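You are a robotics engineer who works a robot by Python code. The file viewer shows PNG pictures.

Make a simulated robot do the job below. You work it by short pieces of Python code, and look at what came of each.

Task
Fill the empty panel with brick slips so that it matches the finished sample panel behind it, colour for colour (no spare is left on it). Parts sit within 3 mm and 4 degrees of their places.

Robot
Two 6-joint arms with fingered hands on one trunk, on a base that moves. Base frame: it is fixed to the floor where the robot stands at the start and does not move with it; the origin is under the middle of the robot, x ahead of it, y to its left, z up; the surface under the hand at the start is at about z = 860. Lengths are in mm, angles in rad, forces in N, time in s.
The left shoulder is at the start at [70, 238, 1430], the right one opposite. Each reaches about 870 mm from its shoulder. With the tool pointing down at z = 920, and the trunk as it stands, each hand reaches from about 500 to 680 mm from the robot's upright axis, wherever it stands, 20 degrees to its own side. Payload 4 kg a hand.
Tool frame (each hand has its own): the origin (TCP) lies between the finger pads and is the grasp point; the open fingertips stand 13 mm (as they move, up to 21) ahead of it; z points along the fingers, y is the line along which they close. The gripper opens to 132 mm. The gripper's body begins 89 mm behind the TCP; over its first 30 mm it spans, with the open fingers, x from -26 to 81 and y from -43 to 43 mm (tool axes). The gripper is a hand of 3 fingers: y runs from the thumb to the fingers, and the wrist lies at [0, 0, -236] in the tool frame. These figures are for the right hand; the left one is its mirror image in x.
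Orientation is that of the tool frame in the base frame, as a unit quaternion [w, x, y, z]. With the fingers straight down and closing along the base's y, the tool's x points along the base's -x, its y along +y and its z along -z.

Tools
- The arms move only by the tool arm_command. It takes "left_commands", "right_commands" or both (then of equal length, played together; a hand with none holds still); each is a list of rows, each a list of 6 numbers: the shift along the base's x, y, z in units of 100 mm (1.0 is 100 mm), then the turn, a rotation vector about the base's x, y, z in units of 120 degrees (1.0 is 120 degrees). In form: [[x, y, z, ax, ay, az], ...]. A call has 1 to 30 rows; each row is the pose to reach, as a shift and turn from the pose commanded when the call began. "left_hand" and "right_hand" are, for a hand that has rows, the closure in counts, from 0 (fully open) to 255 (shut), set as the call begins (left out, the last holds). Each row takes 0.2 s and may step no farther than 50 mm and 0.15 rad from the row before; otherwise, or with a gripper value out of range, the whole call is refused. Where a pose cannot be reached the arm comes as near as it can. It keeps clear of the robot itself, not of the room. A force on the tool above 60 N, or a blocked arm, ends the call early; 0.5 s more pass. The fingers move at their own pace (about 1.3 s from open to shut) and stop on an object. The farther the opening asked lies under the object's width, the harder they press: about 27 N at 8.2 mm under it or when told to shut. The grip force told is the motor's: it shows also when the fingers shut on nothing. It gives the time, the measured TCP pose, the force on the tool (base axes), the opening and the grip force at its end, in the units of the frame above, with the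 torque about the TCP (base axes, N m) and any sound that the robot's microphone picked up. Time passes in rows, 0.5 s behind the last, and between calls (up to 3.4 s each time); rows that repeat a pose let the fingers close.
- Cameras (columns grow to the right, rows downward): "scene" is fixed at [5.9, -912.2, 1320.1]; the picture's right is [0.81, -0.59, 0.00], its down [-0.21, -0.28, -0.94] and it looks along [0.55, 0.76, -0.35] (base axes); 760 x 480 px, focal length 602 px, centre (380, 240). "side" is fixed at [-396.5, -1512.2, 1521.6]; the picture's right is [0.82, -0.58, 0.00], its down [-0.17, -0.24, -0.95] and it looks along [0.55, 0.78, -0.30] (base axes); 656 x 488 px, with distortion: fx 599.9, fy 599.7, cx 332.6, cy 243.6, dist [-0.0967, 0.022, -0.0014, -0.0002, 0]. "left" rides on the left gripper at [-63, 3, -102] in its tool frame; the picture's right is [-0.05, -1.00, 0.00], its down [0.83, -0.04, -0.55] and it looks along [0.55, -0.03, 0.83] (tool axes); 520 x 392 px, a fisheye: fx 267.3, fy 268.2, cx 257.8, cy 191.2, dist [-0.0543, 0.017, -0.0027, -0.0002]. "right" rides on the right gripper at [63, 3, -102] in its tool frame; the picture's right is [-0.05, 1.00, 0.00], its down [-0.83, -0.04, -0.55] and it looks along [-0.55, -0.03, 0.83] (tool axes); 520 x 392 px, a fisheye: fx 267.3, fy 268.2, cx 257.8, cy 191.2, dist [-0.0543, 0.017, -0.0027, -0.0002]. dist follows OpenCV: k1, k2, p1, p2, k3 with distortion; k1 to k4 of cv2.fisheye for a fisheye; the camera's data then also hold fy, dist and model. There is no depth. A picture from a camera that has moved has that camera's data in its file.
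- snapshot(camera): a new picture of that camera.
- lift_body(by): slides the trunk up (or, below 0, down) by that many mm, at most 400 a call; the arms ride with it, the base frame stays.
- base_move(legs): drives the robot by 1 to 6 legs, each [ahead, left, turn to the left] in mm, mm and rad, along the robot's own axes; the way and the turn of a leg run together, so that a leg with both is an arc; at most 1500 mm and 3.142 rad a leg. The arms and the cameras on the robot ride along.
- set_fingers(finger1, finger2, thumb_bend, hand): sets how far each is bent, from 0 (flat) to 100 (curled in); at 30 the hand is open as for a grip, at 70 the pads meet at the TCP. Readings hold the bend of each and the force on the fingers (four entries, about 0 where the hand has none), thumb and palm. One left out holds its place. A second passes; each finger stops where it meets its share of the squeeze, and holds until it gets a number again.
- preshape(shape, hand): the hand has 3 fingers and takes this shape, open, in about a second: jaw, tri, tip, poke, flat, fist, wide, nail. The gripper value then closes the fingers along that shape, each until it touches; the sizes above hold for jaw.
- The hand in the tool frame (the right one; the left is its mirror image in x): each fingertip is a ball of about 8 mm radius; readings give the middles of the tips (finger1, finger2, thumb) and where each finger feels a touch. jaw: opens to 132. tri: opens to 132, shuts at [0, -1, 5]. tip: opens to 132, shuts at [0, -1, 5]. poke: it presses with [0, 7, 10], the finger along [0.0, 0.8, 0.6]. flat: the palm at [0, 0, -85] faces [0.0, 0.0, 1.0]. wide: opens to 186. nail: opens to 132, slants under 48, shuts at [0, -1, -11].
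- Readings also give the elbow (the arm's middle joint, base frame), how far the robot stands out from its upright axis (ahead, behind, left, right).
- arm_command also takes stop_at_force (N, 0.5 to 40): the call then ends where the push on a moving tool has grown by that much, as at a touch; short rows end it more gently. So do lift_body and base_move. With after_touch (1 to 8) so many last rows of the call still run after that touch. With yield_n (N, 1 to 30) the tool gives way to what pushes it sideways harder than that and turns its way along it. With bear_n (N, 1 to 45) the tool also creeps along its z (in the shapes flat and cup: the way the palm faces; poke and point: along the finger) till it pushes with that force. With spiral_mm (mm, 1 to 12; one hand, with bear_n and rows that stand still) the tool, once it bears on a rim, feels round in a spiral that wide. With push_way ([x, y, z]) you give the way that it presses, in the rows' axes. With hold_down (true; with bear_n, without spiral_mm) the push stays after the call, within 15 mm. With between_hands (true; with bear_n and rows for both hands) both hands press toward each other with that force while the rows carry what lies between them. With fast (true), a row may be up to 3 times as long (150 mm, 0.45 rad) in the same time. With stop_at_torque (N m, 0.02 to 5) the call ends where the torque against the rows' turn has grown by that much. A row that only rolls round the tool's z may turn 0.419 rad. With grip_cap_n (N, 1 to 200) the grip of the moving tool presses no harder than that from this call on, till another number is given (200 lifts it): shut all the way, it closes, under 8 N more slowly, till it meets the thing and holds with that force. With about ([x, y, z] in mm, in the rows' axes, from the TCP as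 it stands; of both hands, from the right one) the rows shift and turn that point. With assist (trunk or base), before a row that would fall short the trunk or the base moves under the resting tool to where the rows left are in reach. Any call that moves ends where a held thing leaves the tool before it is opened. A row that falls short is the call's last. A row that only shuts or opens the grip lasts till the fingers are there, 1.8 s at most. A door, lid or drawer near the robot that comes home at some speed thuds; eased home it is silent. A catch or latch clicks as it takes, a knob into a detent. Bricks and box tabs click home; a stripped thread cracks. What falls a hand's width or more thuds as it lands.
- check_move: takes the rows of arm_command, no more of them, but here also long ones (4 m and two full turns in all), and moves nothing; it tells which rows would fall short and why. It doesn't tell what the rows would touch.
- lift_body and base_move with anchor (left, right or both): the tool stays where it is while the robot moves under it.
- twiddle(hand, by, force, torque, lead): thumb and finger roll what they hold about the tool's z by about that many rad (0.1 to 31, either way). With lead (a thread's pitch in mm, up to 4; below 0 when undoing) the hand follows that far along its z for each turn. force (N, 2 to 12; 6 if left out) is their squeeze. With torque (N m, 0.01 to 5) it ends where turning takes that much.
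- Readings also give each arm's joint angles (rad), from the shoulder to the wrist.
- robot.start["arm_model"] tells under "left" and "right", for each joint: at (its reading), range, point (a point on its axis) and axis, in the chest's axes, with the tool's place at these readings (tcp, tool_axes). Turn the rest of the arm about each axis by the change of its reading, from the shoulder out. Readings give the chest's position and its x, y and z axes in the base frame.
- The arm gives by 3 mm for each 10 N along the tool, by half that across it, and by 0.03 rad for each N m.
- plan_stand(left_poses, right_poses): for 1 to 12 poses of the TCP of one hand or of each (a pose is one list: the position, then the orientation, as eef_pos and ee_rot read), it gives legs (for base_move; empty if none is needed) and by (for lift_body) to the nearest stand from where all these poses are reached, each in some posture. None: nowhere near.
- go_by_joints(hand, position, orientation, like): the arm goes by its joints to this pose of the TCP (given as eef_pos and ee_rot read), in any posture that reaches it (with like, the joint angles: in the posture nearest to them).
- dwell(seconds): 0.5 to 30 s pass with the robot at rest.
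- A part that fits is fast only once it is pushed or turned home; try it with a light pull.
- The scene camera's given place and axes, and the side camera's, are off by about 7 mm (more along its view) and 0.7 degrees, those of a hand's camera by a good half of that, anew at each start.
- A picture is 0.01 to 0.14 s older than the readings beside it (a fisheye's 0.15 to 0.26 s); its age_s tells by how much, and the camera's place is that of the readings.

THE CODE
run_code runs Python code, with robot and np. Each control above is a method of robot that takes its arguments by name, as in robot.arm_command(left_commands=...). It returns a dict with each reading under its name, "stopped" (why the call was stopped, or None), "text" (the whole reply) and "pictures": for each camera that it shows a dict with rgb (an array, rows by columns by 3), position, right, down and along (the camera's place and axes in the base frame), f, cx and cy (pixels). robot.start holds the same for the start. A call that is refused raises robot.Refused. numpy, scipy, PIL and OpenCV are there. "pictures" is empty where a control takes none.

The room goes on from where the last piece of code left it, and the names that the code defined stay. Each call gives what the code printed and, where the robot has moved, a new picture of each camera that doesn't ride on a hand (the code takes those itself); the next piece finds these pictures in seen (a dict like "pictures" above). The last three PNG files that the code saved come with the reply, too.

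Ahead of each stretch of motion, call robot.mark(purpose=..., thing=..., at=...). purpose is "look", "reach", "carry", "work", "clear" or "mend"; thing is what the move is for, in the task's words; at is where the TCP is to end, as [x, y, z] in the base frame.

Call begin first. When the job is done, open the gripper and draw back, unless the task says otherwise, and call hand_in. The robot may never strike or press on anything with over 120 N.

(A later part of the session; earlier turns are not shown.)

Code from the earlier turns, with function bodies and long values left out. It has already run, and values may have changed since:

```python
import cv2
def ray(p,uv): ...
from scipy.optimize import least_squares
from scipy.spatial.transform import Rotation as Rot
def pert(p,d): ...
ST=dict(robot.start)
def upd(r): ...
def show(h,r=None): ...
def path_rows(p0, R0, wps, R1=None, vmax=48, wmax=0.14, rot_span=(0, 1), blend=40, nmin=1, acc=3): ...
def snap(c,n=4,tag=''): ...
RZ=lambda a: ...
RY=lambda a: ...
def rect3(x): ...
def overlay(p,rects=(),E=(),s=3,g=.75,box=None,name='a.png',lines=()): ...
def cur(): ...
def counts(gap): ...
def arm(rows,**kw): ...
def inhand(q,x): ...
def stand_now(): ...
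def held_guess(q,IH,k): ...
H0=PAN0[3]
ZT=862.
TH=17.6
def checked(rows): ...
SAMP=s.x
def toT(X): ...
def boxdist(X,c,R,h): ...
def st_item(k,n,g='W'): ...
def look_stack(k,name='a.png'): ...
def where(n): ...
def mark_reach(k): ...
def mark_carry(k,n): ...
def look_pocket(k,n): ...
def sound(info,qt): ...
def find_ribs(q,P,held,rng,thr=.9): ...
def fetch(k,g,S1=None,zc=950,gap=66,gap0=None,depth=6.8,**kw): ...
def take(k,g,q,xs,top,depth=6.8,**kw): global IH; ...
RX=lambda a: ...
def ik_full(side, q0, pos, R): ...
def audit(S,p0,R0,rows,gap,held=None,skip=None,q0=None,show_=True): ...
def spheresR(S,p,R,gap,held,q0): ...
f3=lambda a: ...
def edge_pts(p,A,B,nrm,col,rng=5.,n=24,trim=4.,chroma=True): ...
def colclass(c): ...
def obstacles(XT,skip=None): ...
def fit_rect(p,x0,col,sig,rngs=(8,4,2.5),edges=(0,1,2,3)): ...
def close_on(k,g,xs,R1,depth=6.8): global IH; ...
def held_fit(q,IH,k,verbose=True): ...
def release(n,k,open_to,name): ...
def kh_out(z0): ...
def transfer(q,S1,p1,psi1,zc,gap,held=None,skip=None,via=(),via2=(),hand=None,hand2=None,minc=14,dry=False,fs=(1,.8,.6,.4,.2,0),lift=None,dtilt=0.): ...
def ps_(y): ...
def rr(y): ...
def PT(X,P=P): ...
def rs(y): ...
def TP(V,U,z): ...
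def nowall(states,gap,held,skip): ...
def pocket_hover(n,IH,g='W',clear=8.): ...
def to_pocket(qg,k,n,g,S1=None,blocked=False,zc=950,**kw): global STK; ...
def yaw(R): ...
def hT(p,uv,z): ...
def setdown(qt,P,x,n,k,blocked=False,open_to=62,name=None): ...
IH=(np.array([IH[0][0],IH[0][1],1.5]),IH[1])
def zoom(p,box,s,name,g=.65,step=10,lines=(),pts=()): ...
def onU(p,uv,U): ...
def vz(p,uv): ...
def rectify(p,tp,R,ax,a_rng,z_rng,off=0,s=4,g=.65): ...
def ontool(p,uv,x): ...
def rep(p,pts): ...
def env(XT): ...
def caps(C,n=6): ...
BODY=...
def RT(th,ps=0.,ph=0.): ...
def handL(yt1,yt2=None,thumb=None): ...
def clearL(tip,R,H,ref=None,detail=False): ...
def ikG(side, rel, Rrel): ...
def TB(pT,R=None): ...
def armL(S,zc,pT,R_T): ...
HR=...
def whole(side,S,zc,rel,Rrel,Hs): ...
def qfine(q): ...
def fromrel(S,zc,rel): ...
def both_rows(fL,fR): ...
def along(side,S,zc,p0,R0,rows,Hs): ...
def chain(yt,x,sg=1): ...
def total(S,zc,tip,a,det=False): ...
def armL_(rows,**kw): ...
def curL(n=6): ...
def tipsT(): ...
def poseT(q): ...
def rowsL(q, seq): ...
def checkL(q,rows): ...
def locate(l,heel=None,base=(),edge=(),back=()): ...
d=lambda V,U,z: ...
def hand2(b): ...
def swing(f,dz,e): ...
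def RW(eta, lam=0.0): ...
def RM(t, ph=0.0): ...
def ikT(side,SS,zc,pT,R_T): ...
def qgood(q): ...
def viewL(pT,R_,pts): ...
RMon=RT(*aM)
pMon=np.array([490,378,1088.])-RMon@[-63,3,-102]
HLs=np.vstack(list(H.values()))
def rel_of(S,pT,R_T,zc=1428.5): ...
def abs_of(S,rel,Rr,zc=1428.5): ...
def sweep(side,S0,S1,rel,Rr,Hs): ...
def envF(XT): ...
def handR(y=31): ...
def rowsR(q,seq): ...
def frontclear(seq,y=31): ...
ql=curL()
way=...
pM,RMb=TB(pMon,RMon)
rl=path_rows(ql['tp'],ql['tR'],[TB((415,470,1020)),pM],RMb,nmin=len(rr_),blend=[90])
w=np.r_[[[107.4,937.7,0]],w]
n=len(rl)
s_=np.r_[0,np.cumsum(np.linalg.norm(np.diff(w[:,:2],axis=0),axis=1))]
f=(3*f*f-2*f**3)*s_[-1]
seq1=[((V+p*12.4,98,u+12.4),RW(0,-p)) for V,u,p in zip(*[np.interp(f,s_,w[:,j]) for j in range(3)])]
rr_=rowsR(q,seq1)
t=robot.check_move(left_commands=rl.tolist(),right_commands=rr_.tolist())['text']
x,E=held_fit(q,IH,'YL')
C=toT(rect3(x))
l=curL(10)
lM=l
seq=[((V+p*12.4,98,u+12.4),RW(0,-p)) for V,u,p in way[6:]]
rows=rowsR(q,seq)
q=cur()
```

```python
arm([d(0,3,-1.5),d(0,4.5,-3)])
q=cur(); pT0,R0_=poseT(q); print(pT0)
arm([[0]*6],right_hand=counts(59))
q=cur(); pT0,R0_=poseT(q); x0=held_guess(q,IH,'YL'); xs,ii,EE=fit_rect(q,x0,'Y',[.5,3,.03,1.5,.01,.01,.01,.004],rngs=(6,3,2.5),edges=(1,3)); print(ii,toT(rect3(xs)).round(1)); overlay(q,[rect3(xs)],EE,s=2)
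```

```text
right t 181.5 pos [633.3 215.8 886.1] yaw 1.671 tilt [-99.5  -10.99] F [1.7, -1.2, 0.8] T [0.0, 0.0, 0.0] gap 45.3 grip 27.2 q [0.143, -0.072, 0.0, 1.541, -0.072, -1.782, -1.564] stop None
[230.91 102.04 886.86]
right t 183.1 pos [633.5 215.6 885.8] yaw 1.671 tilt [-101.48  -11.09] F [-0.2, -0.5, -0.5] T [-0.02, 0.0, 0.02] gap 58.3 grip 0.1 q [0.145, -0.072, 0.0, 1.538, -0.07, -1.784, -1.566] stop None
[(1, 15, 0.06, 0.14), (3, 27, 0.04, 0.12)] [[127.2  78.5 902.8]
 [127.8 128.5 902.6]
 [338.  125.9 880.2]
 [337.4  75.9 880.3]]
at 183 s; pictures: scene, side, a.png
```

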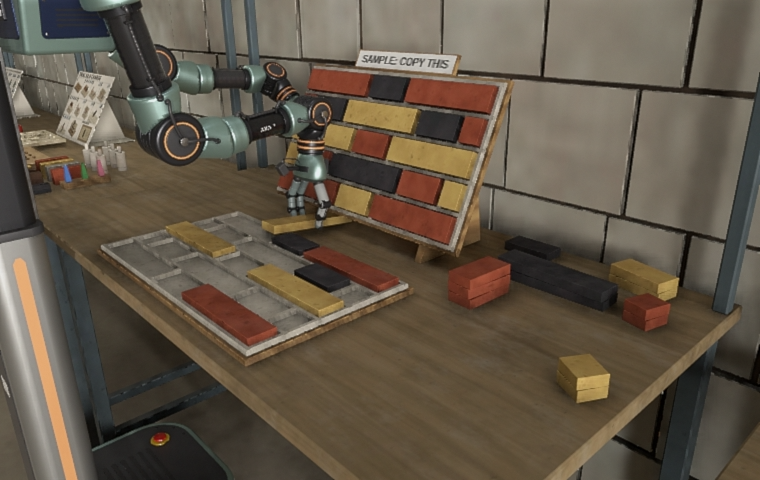

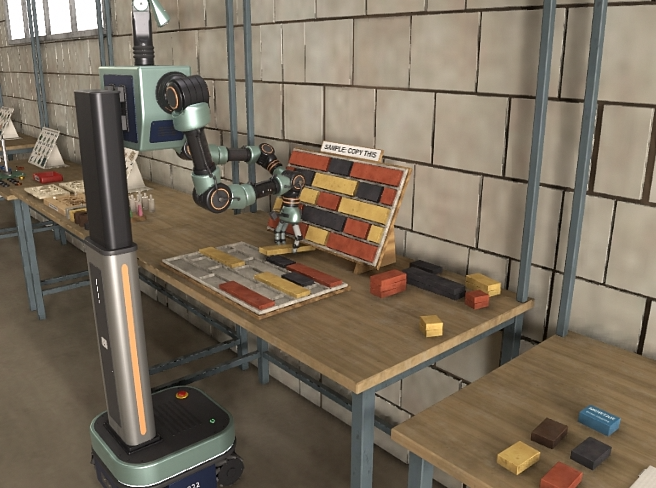

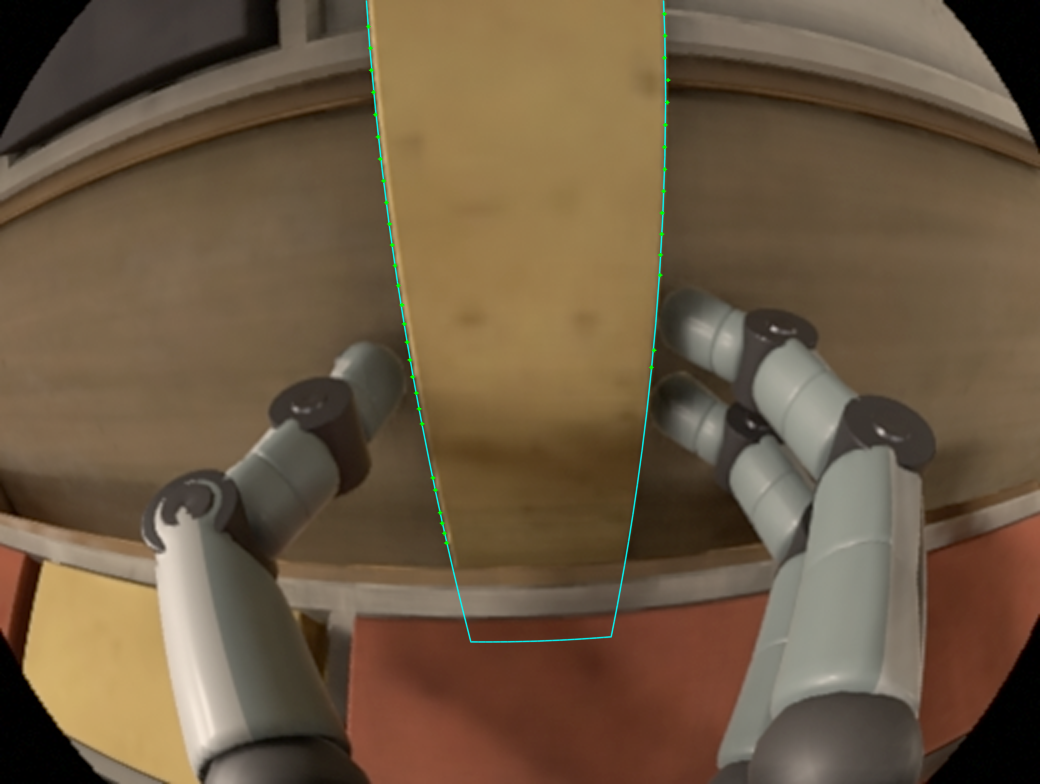

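```python
Ct=toT(rect3(xs)); rear=Ct[:2].mean(0); ax_=Ct[2:].mean(0)-rear; ax_/=np.linalg.norm(ax_); eta=np.arctan2(ax_[1],ax_[0]); pit=-np.arcsin(ax_[2]); nup=RZ(eta)@RY(pit)@[0,0,1]; print(eta,pit,nup)
pg_=rear+ax_*22.5-nup*2.8; Rg=RW(eta,.17-pit); print(pg_,[(pg_+Rg@t).round(1) for t in np.array(ST['right_fingertips'])])
f=np.array([.12,.36,.64,.88,1]); seq=[(pT0+(pg_-pT0)*a+[0,0,2.5*np.sin(np.pi*a)],RW(eta,-pit+.17*a)) for a in f]
arm(checked(rowsR(q,seq)))
q=cur(); xs2,ii,EE=fit_rect(q,xs,'Y',[3,3,.03,2.5,.01,.01,.01,.004],rngs=(6,3,2.5),edges=(0,1,3)); print(ii,toT(rect3(xs2)).round(1),inhand(q,xs2)[0]); overlay(q,[rect3(xs2)],EE,s=2)
Cl=(rect3(xs2)-q['tp'])@q['tR']; print(Cl.round(1))
```

```text
-0.012438261334133898 0.10637943489483821 [ 0.11 -0.    0.99]
[149.53 103.19 897.54] [array([138.3, 140.3, 891.2]), array([162.7, 140. , 893.7]), array([149. ,  65.1, 893.6])]
right t 184.5 pos [550.9 209.6 895. ] yaw 1.673 tilt [55.82  4.85] F [1.2, -0.1, -0.6] T [-0.02, 0.01, -0.03] gap 58.5 grip 0.2 q [-0.227, -0.12, 0.0, 1.958, -0.117, -1.672, -1.613] stop None
[(0, 16, 0.02, 0.11), (1, 25, 0.0, 0.22), (3, 28, 0.0, 0.19)] [[126.3  78.6 902.6]
 [126.8 128.6 902.4]
 [337.2 126.3 880.9]
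 [336.6  76.3 881.1]] [-82.84  -1.27   7.88]
[[  21.7  -25.9   -8.9]
 [  21.5   24.1   -8.7]
 [-187.3   23.4   24.6]
 [-187.2  -26.6   24.5]]
at 184 s; pictures: scene, side, a.png
```

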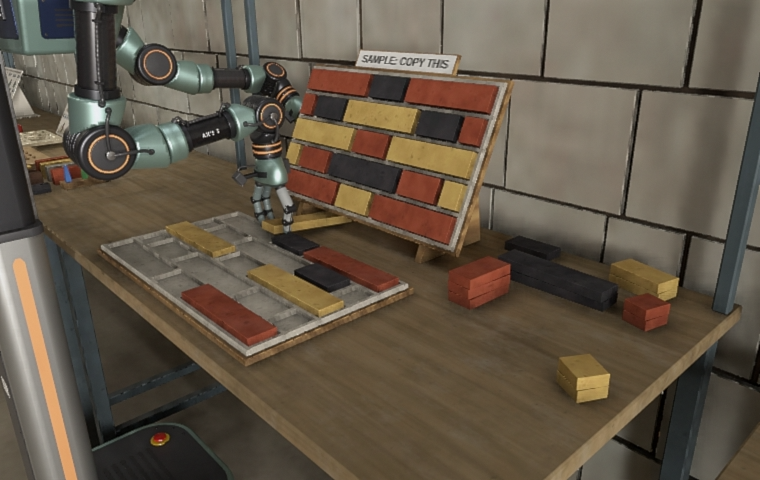

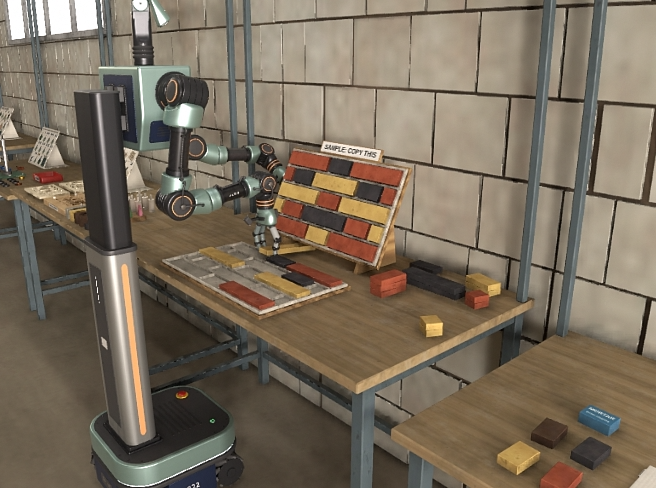

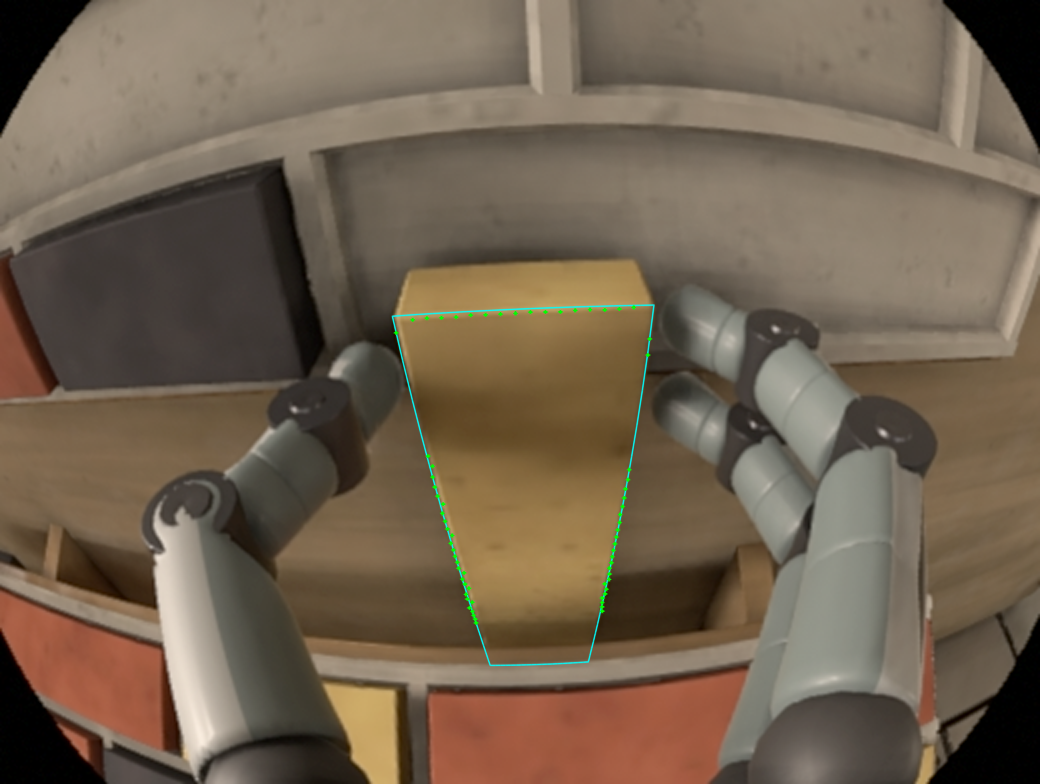

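```python
arm([[0]*6],right_hand=counts(37))
q=cur(); xs3,ii,EE=fit_rect(q,xs2,'Y',[3,3,.03,2.5,.01,.01,.01,.004],rngs=(6,3,2.5),edges=(0,1,3)); IH=inhand(q,xs3); print(ii,((rect3(xs3)-q['tp'])@q['tR']).round(1),ST['right_fingertips'],ST['right_finger forces'])
l=curL(12)
def calibM(l):
    def rs(y):
        c=pert(l,np.r_[RZ(H0)@y[:3],y[3:6]]); r=[]
        def line(A,B,uv):
            d=ray(c,uv)[0]; A,B=TB(A),TB(B); n=np.cross(A-c['position'],B-c['position']); return d@n/np.linalg.norm(n)*267
        for uv in [(234.5,135.5),(247,163)]: r.append(line((454.5,208,862),(300,208,862),uv))
        for uv in [(234.5,135.5),(300,133.8),(370,133.3),(425,135)]: r.append(line((454.5,208,862),(454.5-.116*300,208,1162),uv))
        for uv in [(300,127),(370,126.2)]: r.append(line((454.5,190,862),(454.5-.116*300,190,1162),uv))
        for uv in [(232,70),(290,53.5),(345,43.5),(100,127),(2,189)]: r.append(line((520.8,0,862),(520.8,300,862),uv))
        for uv in [(368.5,70.5),(385,125)]: r.append(line((454.5,-191,862),(300,-191,862),uv))
        for uv in [(368.5,70.5),(425,67)]: r.append(line((454.5,-191,862),(454.5-.116*300,-191,1162),uv))
        return np.r_[np.array(r)/.7,y[:3]/3,y[3:]/.008]
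    s=least_squares(rs,np.zeros(6),x_scale=[1,1,1,.003,.003,.003]); print(s.x[:3].round(1),(s.x[3:]*1000).round(1),s.fun[:-6].round(1))
    return pert(l,np.r_[RZ(H0)@s.x[:3],s.x[3:6]])
MON=calibM(lM)
def mon(n=12):
    c=dict(MON); c['rgb']=snap('left',n)['rgb']; c.pop('f32',None); return c
def boxlines(V,U,yw,z0,L=211.5,W=50):
    a=np.array([np.sin(yw),np.cos(yw)]); b=np.array([np.cos(yw),-np.sin(yw)]); C=[np.array([V,U])+a*i*L/2+b*j*W/2 for i,j in[(1,1),(1,-1),(-1,-1),(-1,1),(1,1)]]
    return [[TB((*c,z0+TH)) for c in C],[TB((*C[1],z0+TH)),TB((*C[1],z0)),TB((*C[0],z0)),TB((*C[0],z0+TH))]]
def showM(c,B,T,extra=(),box=(200,40,420,170),s=5,name='a.png'):
    zoom(c,box,s,name,g=.5,lines=boxlines(*B,ZT)+boxlines(*T,ZT+TH)+list(extra))
c=mon(); 
for nm,uv,z in [('B back-left bottom',(262.5,100.5),ZT),('B back-left top',(273,96.5),ZT+TH),('T back-left top',(304,87.5),ZT+2*TH),('T back-right top',(368,76.5),ZT+2*TH),('T front-right top',(375,102.5),ZT+2*TH),('T front edge',(320,125),ZT+2*TH),('quarter',(355,71),ZT),('quarter top',(361,69.5),ZT+TH)]: print(nm,hT(c,uv,z))
Bp=[441.5,46,.085]; Tp=[438,10,.085]; showM(c,Bp,Tp)
```

```text
right t 185.8 pos [550.6 210.1 894.8] yaw 1.671 tilt [53.83  4.7 ] F [1.2, -0.6, -0.1] T [0.04, -0.01, -0.05] gap 45.1 grip 27.5 q [-0.227, -0.122, 0.0, 1.958, -0.119, -1.672, -1.613] stop None
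[(0, 14, 0.0, 0.15), (1, 24, 0.0, 0.2), (3, 28, 0.0, 0.26)] [[  21.9  -24.7   -8.9]
 [  21.3   25.3   -8.7]
 [-187.6   22.7   24.7]
 [-187.   -27.3   24.5]] [[12.7, 29.7, 4.5], [-12.6, 29.7, 4.4], [0.3, -29.5, 4.0]] [12.4, 12.8, 0.0, 0.0, 25.5, 0.0]
[ 1.4 -0.5 -4.5] [-4.  13.7 -1.9] [-0.2 -0.9 -0.3  0.9 -0.1 -1.1  1.2  1.6  1.   1.8  0.8 -1.   0.9  0.5  0.3  0.4  0.4]
B back-left bottom [475.9 151.  862. ]
B back-left top [476.4 150.7 879.6]
T back-left top [473.3 113.6 897.2]
T back-right top [450.  -88.5 897.2]
T front-right top [401.4 -82.5 897.2]
T front edge [423.4 109.3 897.2]
quarter [ 463.8 -117.3  862. ]
quarter top [ 464.3 -108.4  879.6]
at 186 s; pictures: scene, side, a.png
```

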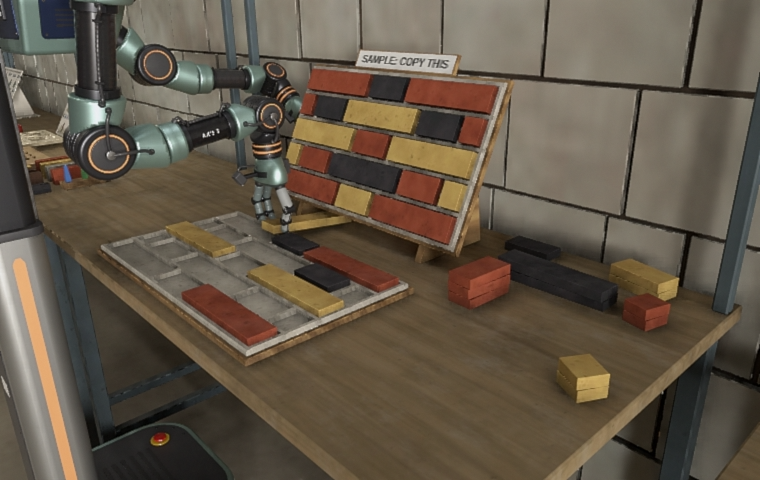

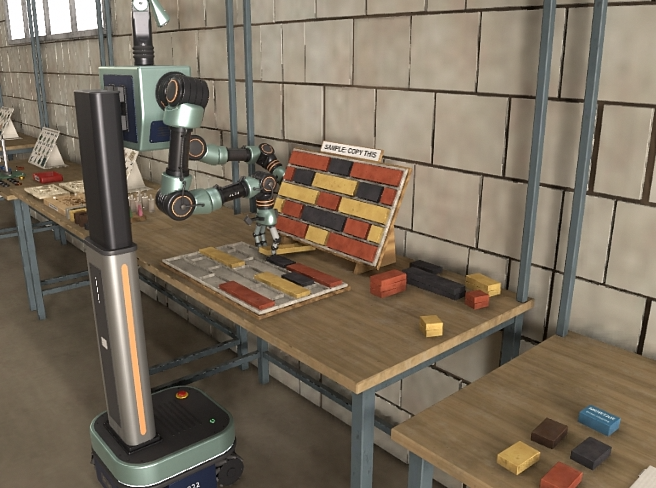

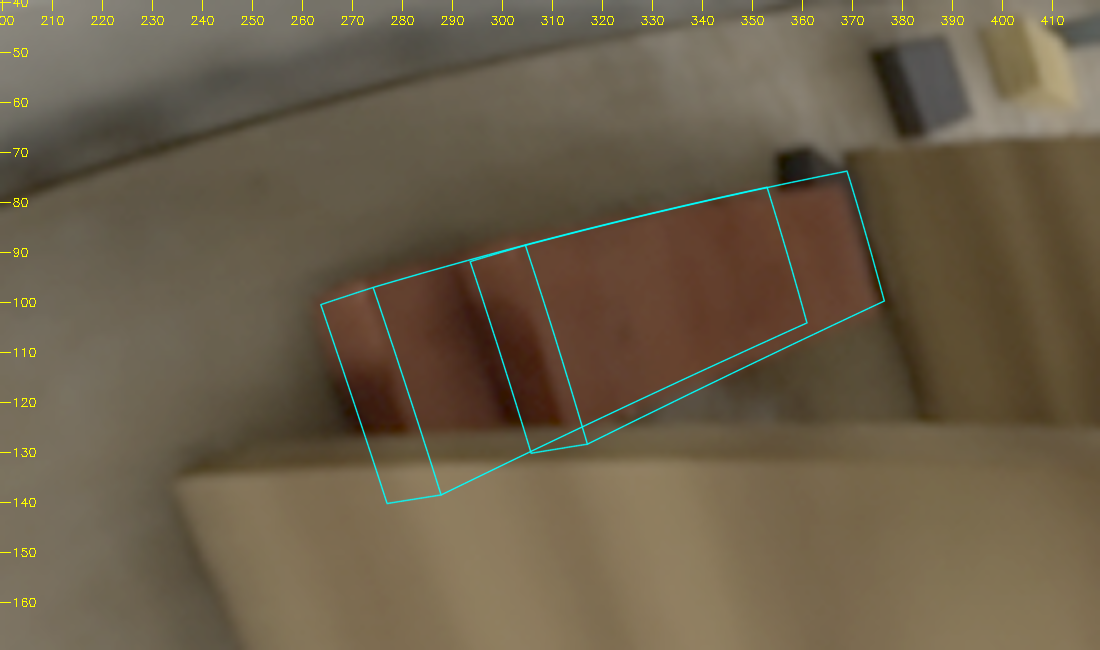

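```python
def mon(n=12):
    im=snap('left',n)['rgb']; g=lambda a:cv2.GaussianBlur(np.log(a.astype(np.float32).mean(2)+8),(0,0),1.)
    A,B=g(lM['rgb']),g(im); A=A-cv2.GaussianBlur(A,(0,0),6); B=B-cv2.GaussianBlur(B,(0,0),6)
    mask=np.zeros(A.shape,np.uint8); mask[25:195,90:500]=1; mask[60:133,150:378]=0; mask[70:135,130:260]=0
    W=np.eye(2,3,dtype=np.float32); _,W=cv2.findTransformECC(A,B,W,cv2.MOTION_EUCLIDEAN,(3,60,1e-5),mask,1)
    c=dict(MON); c['rgb']=cv2.warpAffine(im,W,(520,392),flags=cv2.INTER_CUBIC|cv2.WARP_INVERSE_MAP); c.pop('f32',None); print('shift',(W@[300,100,1]-[300,100]).round(1)); return c
REAR=np.array([21.6,.3,-8.8])
def toolpose_for(V,U,eta,hr,extra=0.):
    # hand pose for the pusher's rear top edge at (V,U), turned by eta, rear end hr over the table; extra: turn of the hand against the pusher
    R=RW(eta+.012+extra,.159-hr/211.5); return np.array([V,U,ZT+hr+TH+ZOFF])-R@REAR,R
q=cur(); pT,R_T=poseT(q); rearT=pT+R_T@REAR; ZOFF=rearT[2]-(ZT+21.5+TH); print(rearT,ZOFF); U0=rearT[1]
robot.mark(purpose='work',thing='long red brick slips: push the stack towards the gap with the yellow slip',at=TB((246,100,877)).round(0).tolist())
seq=[toolpose_for(V,U0,-.012,hr) for V,hr in [(133,23),(146,23.8),(161,23.8),(174,22),(182,14),(189,6),(196,3.5),(203,3)]]
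arm(checked(rowsR(q,seq)))
q=cur(); pT,R_T=poseT(q); print(pT+R_T@REAR); seq=[toolpose_for(V,U0,-.012,3) for V in (210,218,224.5)]; print(frontclear(seq))
rows=rowsR(q,seq); rows[:,2]=0; rows[:,3:]=0
arm(checked(rows),stop_at_force=8)
q=cur(); zoom(q,(0,0,520,392),2,'b.png',step=20)
c=mon(); showM(c,Bp,Tp)
```

```text
[126.28 105.29 902.41] 1.3062065900056723
right t 188.3 pos [628.5 218.9 879.7] yaw 1.681 tilt [142.84  17.88] F [1.8, -0.1, 0.5] T [0.02, 0.02, -0.06] gap 45.1 grip 26.6 q [-0.056, -0.096, 0.0, 1.742, -0.094, -1.538, -1.592] stop None
[203.92 105.47 885.19]
[16.3, 8.4, 2.1]
right t 189.6 pos [647.1 221.4 878.4] yaw 1.683 tilt [140.95  15.92] F [-1.9, 0.6, 0.3] T [0.01, 0.0, 0.01] gap 45.1 grip 27.4 q [0.007, -0.089, 0.0, 1.672, -0.087, -1.532, -1.585] stop None
shift [-0.3 -0.7]
at 190 s; pictures: scene, side, b.png, a.png
```

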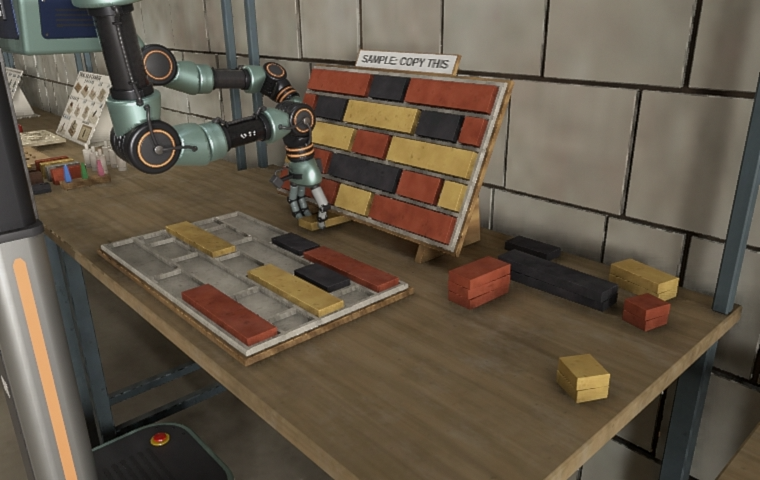

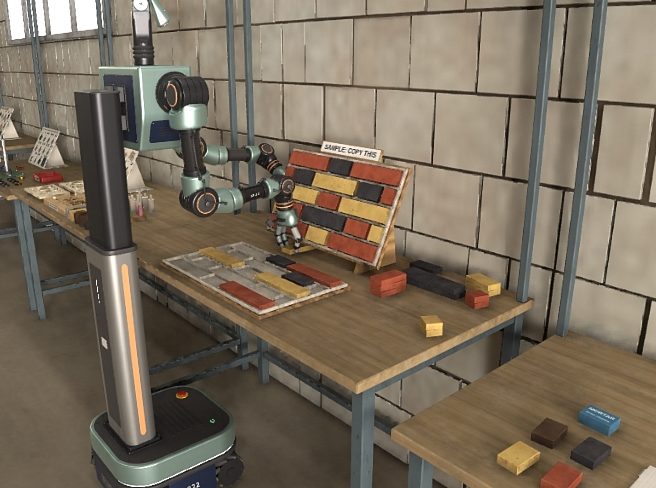

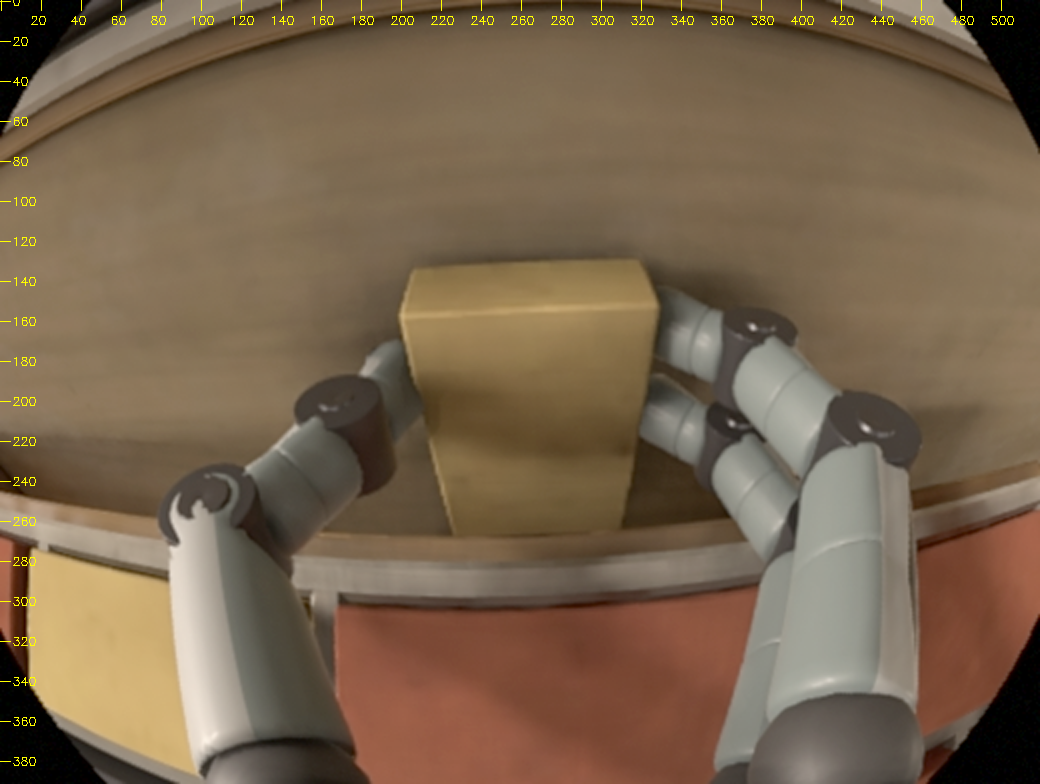

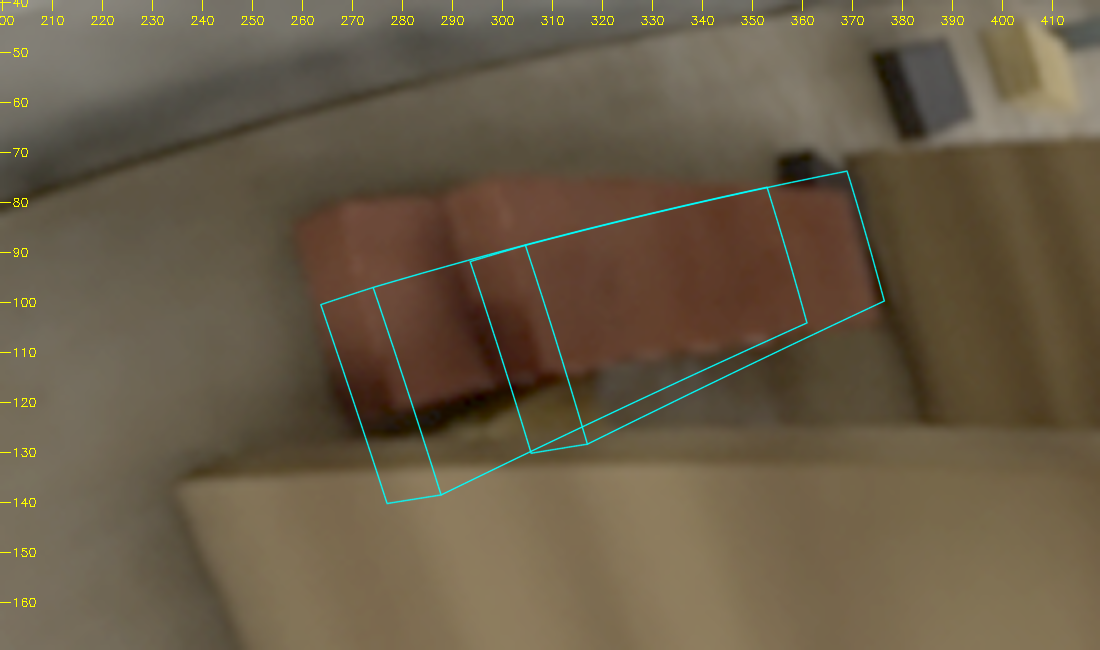

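```python
for nm,uv,z in [('B back-left bottom',(258,84),ZT),('B back-left top',(268.5,80),ZT+TH),('B front-left top',(279,122),ZT+TH),('T back-left top',(299,75),ZT+2*TH),('T front-left top',(310,115.5),ZT+2*TH),('T back-right top',(369,78),ZT+2*TH),('T front-right top',(375.5,104),ZT+2*TH),('tool tip right',(319,113),ZT+TH)]: print(nm,hT(c,uv,z))
pT,R_T=poseT(q); print('tcp',pT,'rear',pT+R_T@REAR,'tips',(pT+np.array(ST['right_fingertips'])@R_T.T).round(1))
for v,z in [(266,899),(279,905),(284,908),(302,922)]: print(hT(q,(265,v),z))
def toolfit(q):
    x0=held_guess(q,IH,'YL'); x,ii,EE=fit_rect(q,x0,'Y',[3,3,.15,2.,.01,.01,.01,.004],rngs=(10,5,3,2.5),edges=(0,1,3)); C=toT(rect3(x)); a=C[2:].mean(0)-C[:2].mean(0)
    print('pusher corners',C.round(1).tolist(),'eta %.3f'%np.arctan2(a[1],a[0]),'against hand %.3f'%(x[2]-yaw(q['tR'])),'rear in hand',((rect3(x)[:2]-q['tp'])@q['tR']).round(1).tolist(),ii); overlay(q,[rect3(x)],EE,s=2,name='b.png'); return x,C
x,Ctool=toolfit(q)
Bp=[451.3,46.5,.182]; Tp=[443.5,10,.2]; showM(c,Bp,Tp,extra=[np.r_[rect3(x),rect3(x)[:1]]])
```

```text
B back-left bottom [496.1 147.4 862. ]
B back-left top [495.9 147.2 879.6]
B front-left top [447.3 157.  879.6]
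T back-left top [489.5 113.7 897.2]
T front-left top [440.1 122.  897.2]
T back-right top [446.7 -90.9 897.2]
T front-right top [398.4 -82.8 897.2]
tool tip right [432.1  77.7 879.6]
tcp [246.09 105.09 878.79] rear [223.44 105.34 884.38] tips [[234.1 134.8 872.5]
 [259.1 134.8 876.3]
 [246.4  75.6 874.8]]
[276.5 103.7 899. ]
[278.7 103.5 905. ]
[278.2 103.5 908. ]
[268.2 103.5 922. ]
pusher corners [[223.3, 80.0, 884.4], [223.6, 130.0, 884.3], [435.1, 128.9, 881.4], [434.8, 78.9, 881.6]] eta -0.005 against hand -0.007 rear in hand [[21.8, -25.0, -8.8], [21.4, 25.0, -8.7]] [(0, 14, 0.04, 0.25), (3, 7, 0.0, 0.07)]
at 190 s; pictures: b.png, a.png
```

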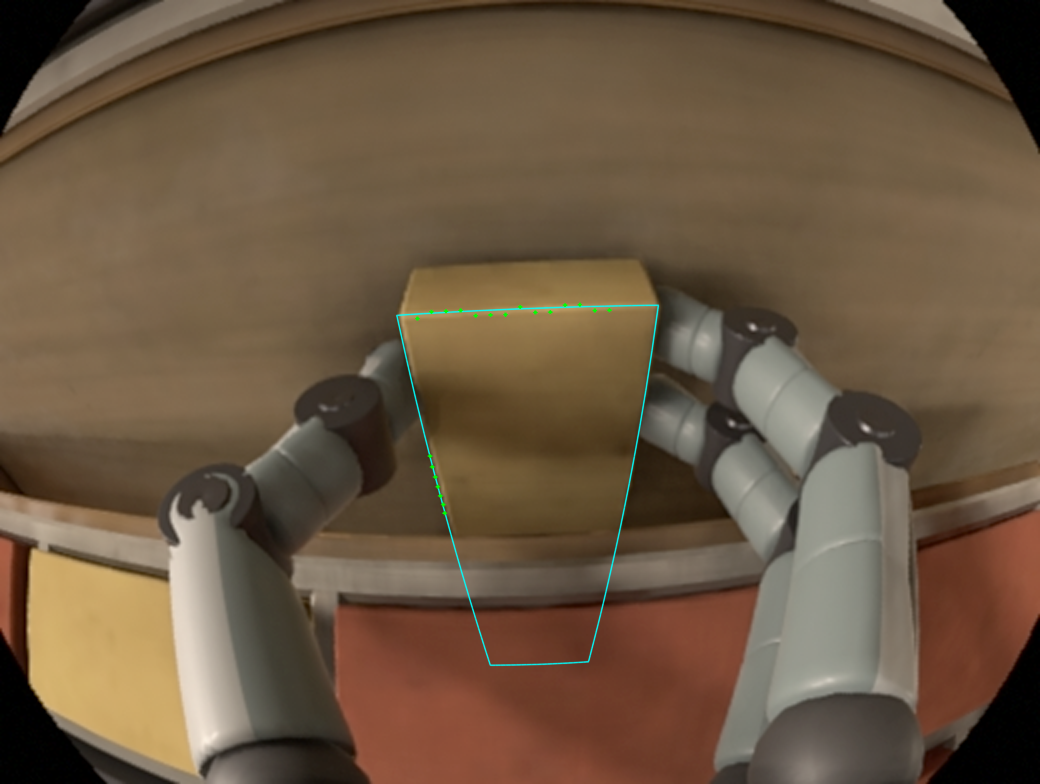

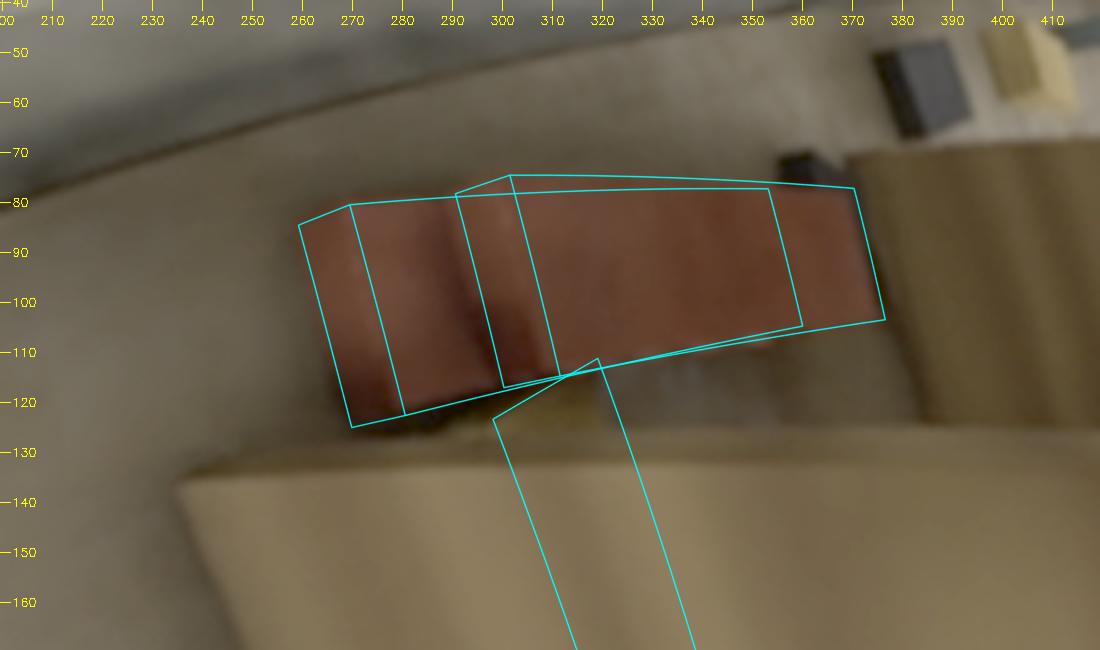

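```python
arm(checked([d(0,-5,0),d(.3,-12,0),d(.5,-17,0)]))
q=cur(); x,Ctool=toolfit(q); c=mon(); Bp=[454.8,46.5,.215]; Tp=[446.3,11.5,.235]; showM(c,Bp,Tp,extra=[np.r_[rect3(x),rect3(x)[:1]]])
```

```text
right t 190.7 pos [648.  203.6 878.5] yaw 1.695 tilt [144.76  19.02] F [-1.5, 1.1, 0.0] T [0.08, -0.03, 0.35] gap 45.1 grip 27.1 q [0.007, -0.035, 0.0, 1.676, -0.031, -1.534, -1.59] stop None
pusher corners [[222.0, 64.2, 883.7], [222.1, 114.2, 883.6], [433.6, 113.7, 881.0], [433.5, 63.7, 881.1]] eta -0.003 against hand -0.016 rear in hand [[22.6, -23.6, -8.7], [21.8, 26.4, -8.5]] [(0, 14, 0.02, 0.34), (3, 6, 0.01, 0.3)]
shift [-0.4 -0.7]
at 191 s; pictures: scene, side, b.png, a.png
```

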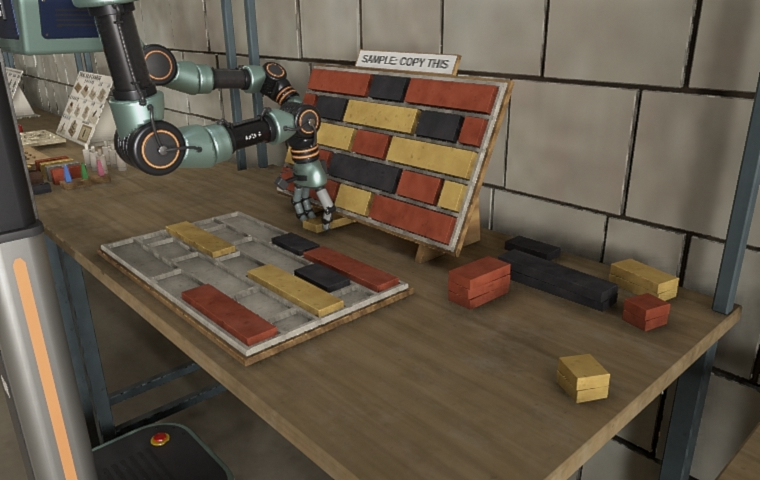

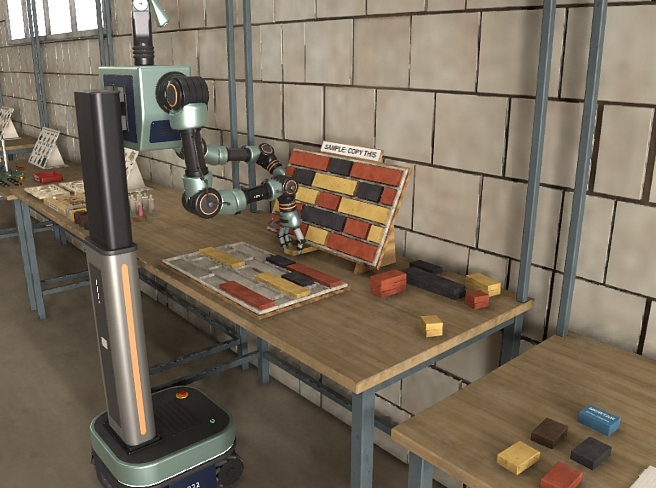

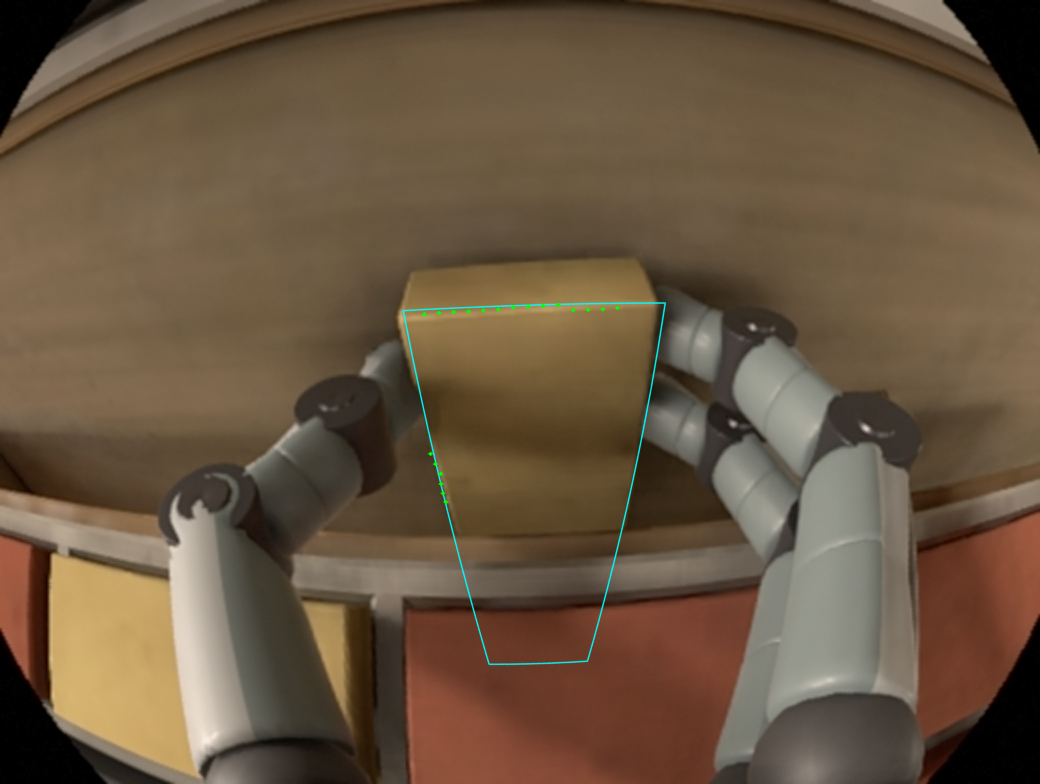

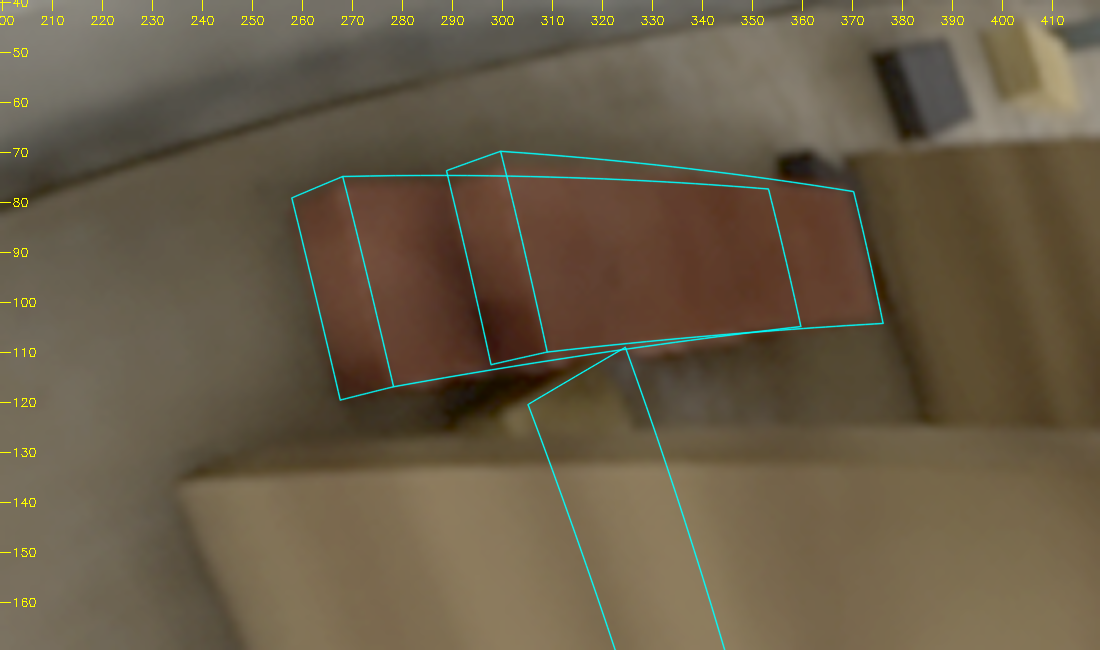

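```python
def shove(path,C0=(408,-52),yw=.21,Leff=190):
    C=np.array(C0,float); out=[]; P_=np.vstack([np.linspace(a,b,40) for a,b in zip([C0]+path[:-1],path)]); minheel=99
    for p in P_:
        dv=p-C; a=np.array([np.sin(yw),np.cos(yw)]); b=np.array([np.cos(yw),-np.sin(yw)])
        # the far part moves only along the axis; the pushed corner is 25 mm off the axis
        yw-=(dv@b)/Leff; C=p; LF=C+a*211.5; LB=LF+b*50
        if LF[1]>190: minheel=min(minheel,C[0]+(190-C[1])*np.tan(yw)-454.5)
    return 'yaw %.3f'%yw,'LF',LF.round(0),'LB',LB.round(0),'heel clearance %.1f'%minheel
for path in ([(415,-35),(426,-15),(429,0),(429,60)],[(410,-35),(420,-15),(429,5),(429,60)],[(410,-35),(420,-15),(429,5),(429,80)],[(412,-35),(422,-15),(432,5),(432,80)],[(408,-30),(418,-10),(430,12),(432,80)]):
    print(path,shove(path),shove(path,Leff=150))
```

```text
[(415, -35), (426, -15), (429, 0), (429, 60)] ('yaw 0.204', 'LF', array([472., 267.]), 'LB', array([520., 257.]), 'heel clearance 1.4') ('yaw 0.192', 'LF', array([469., 268.]), 'LB', array([518., 258.]), 'heel clearance -0.8')
[(410, -35), (420, -15), (429, 5), (429, 60)] ('yaw 0.213', 'LF', array([473., 267.]), 'LB', array([522., 256.]), 'heel clearance 2.7') ('yaw 0.209', 'LF', array([473., 267.]), 'LB', array([521., 257.]), 'heel clearance 1.6')
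[(410, -35), (420, -15), (429, 5), (429, 80)] ('yaw 0.237', 'LF', array([478., 286.]), 'LB', array([527., 274.]), 'heel clearance 1.0') ('yaw 0.238', 'LF', array([478., 286.]), 'LB', array([527., 274.]), 'heel clearance 1.2')
[(412, -35), (422, -15), (432, 5), (432, 80)] ('yaw 0.209', 'LF', array([475., 287.]), 'LB', array([524., 277.]), 'heel clearance 0.8') ('yaw 0.197', 'LF', array([473., 288.]), 'LB', array([522., 278.]), 'heel clearance -0.5')
[(408, -30), (418, -10), (430, 12), (432, 80)] ('yaw 0.226', 'LF', array([479., 286.]), 'LB', array([528., 275.]), 'heel clearance 2.7') ('yaw 0.227', 'LF', array([479., 286.]), 'LB', array([528., 275.]), 'heel clearance 3.0')
at 191 s; pictures: none, as the robot has not moved
```

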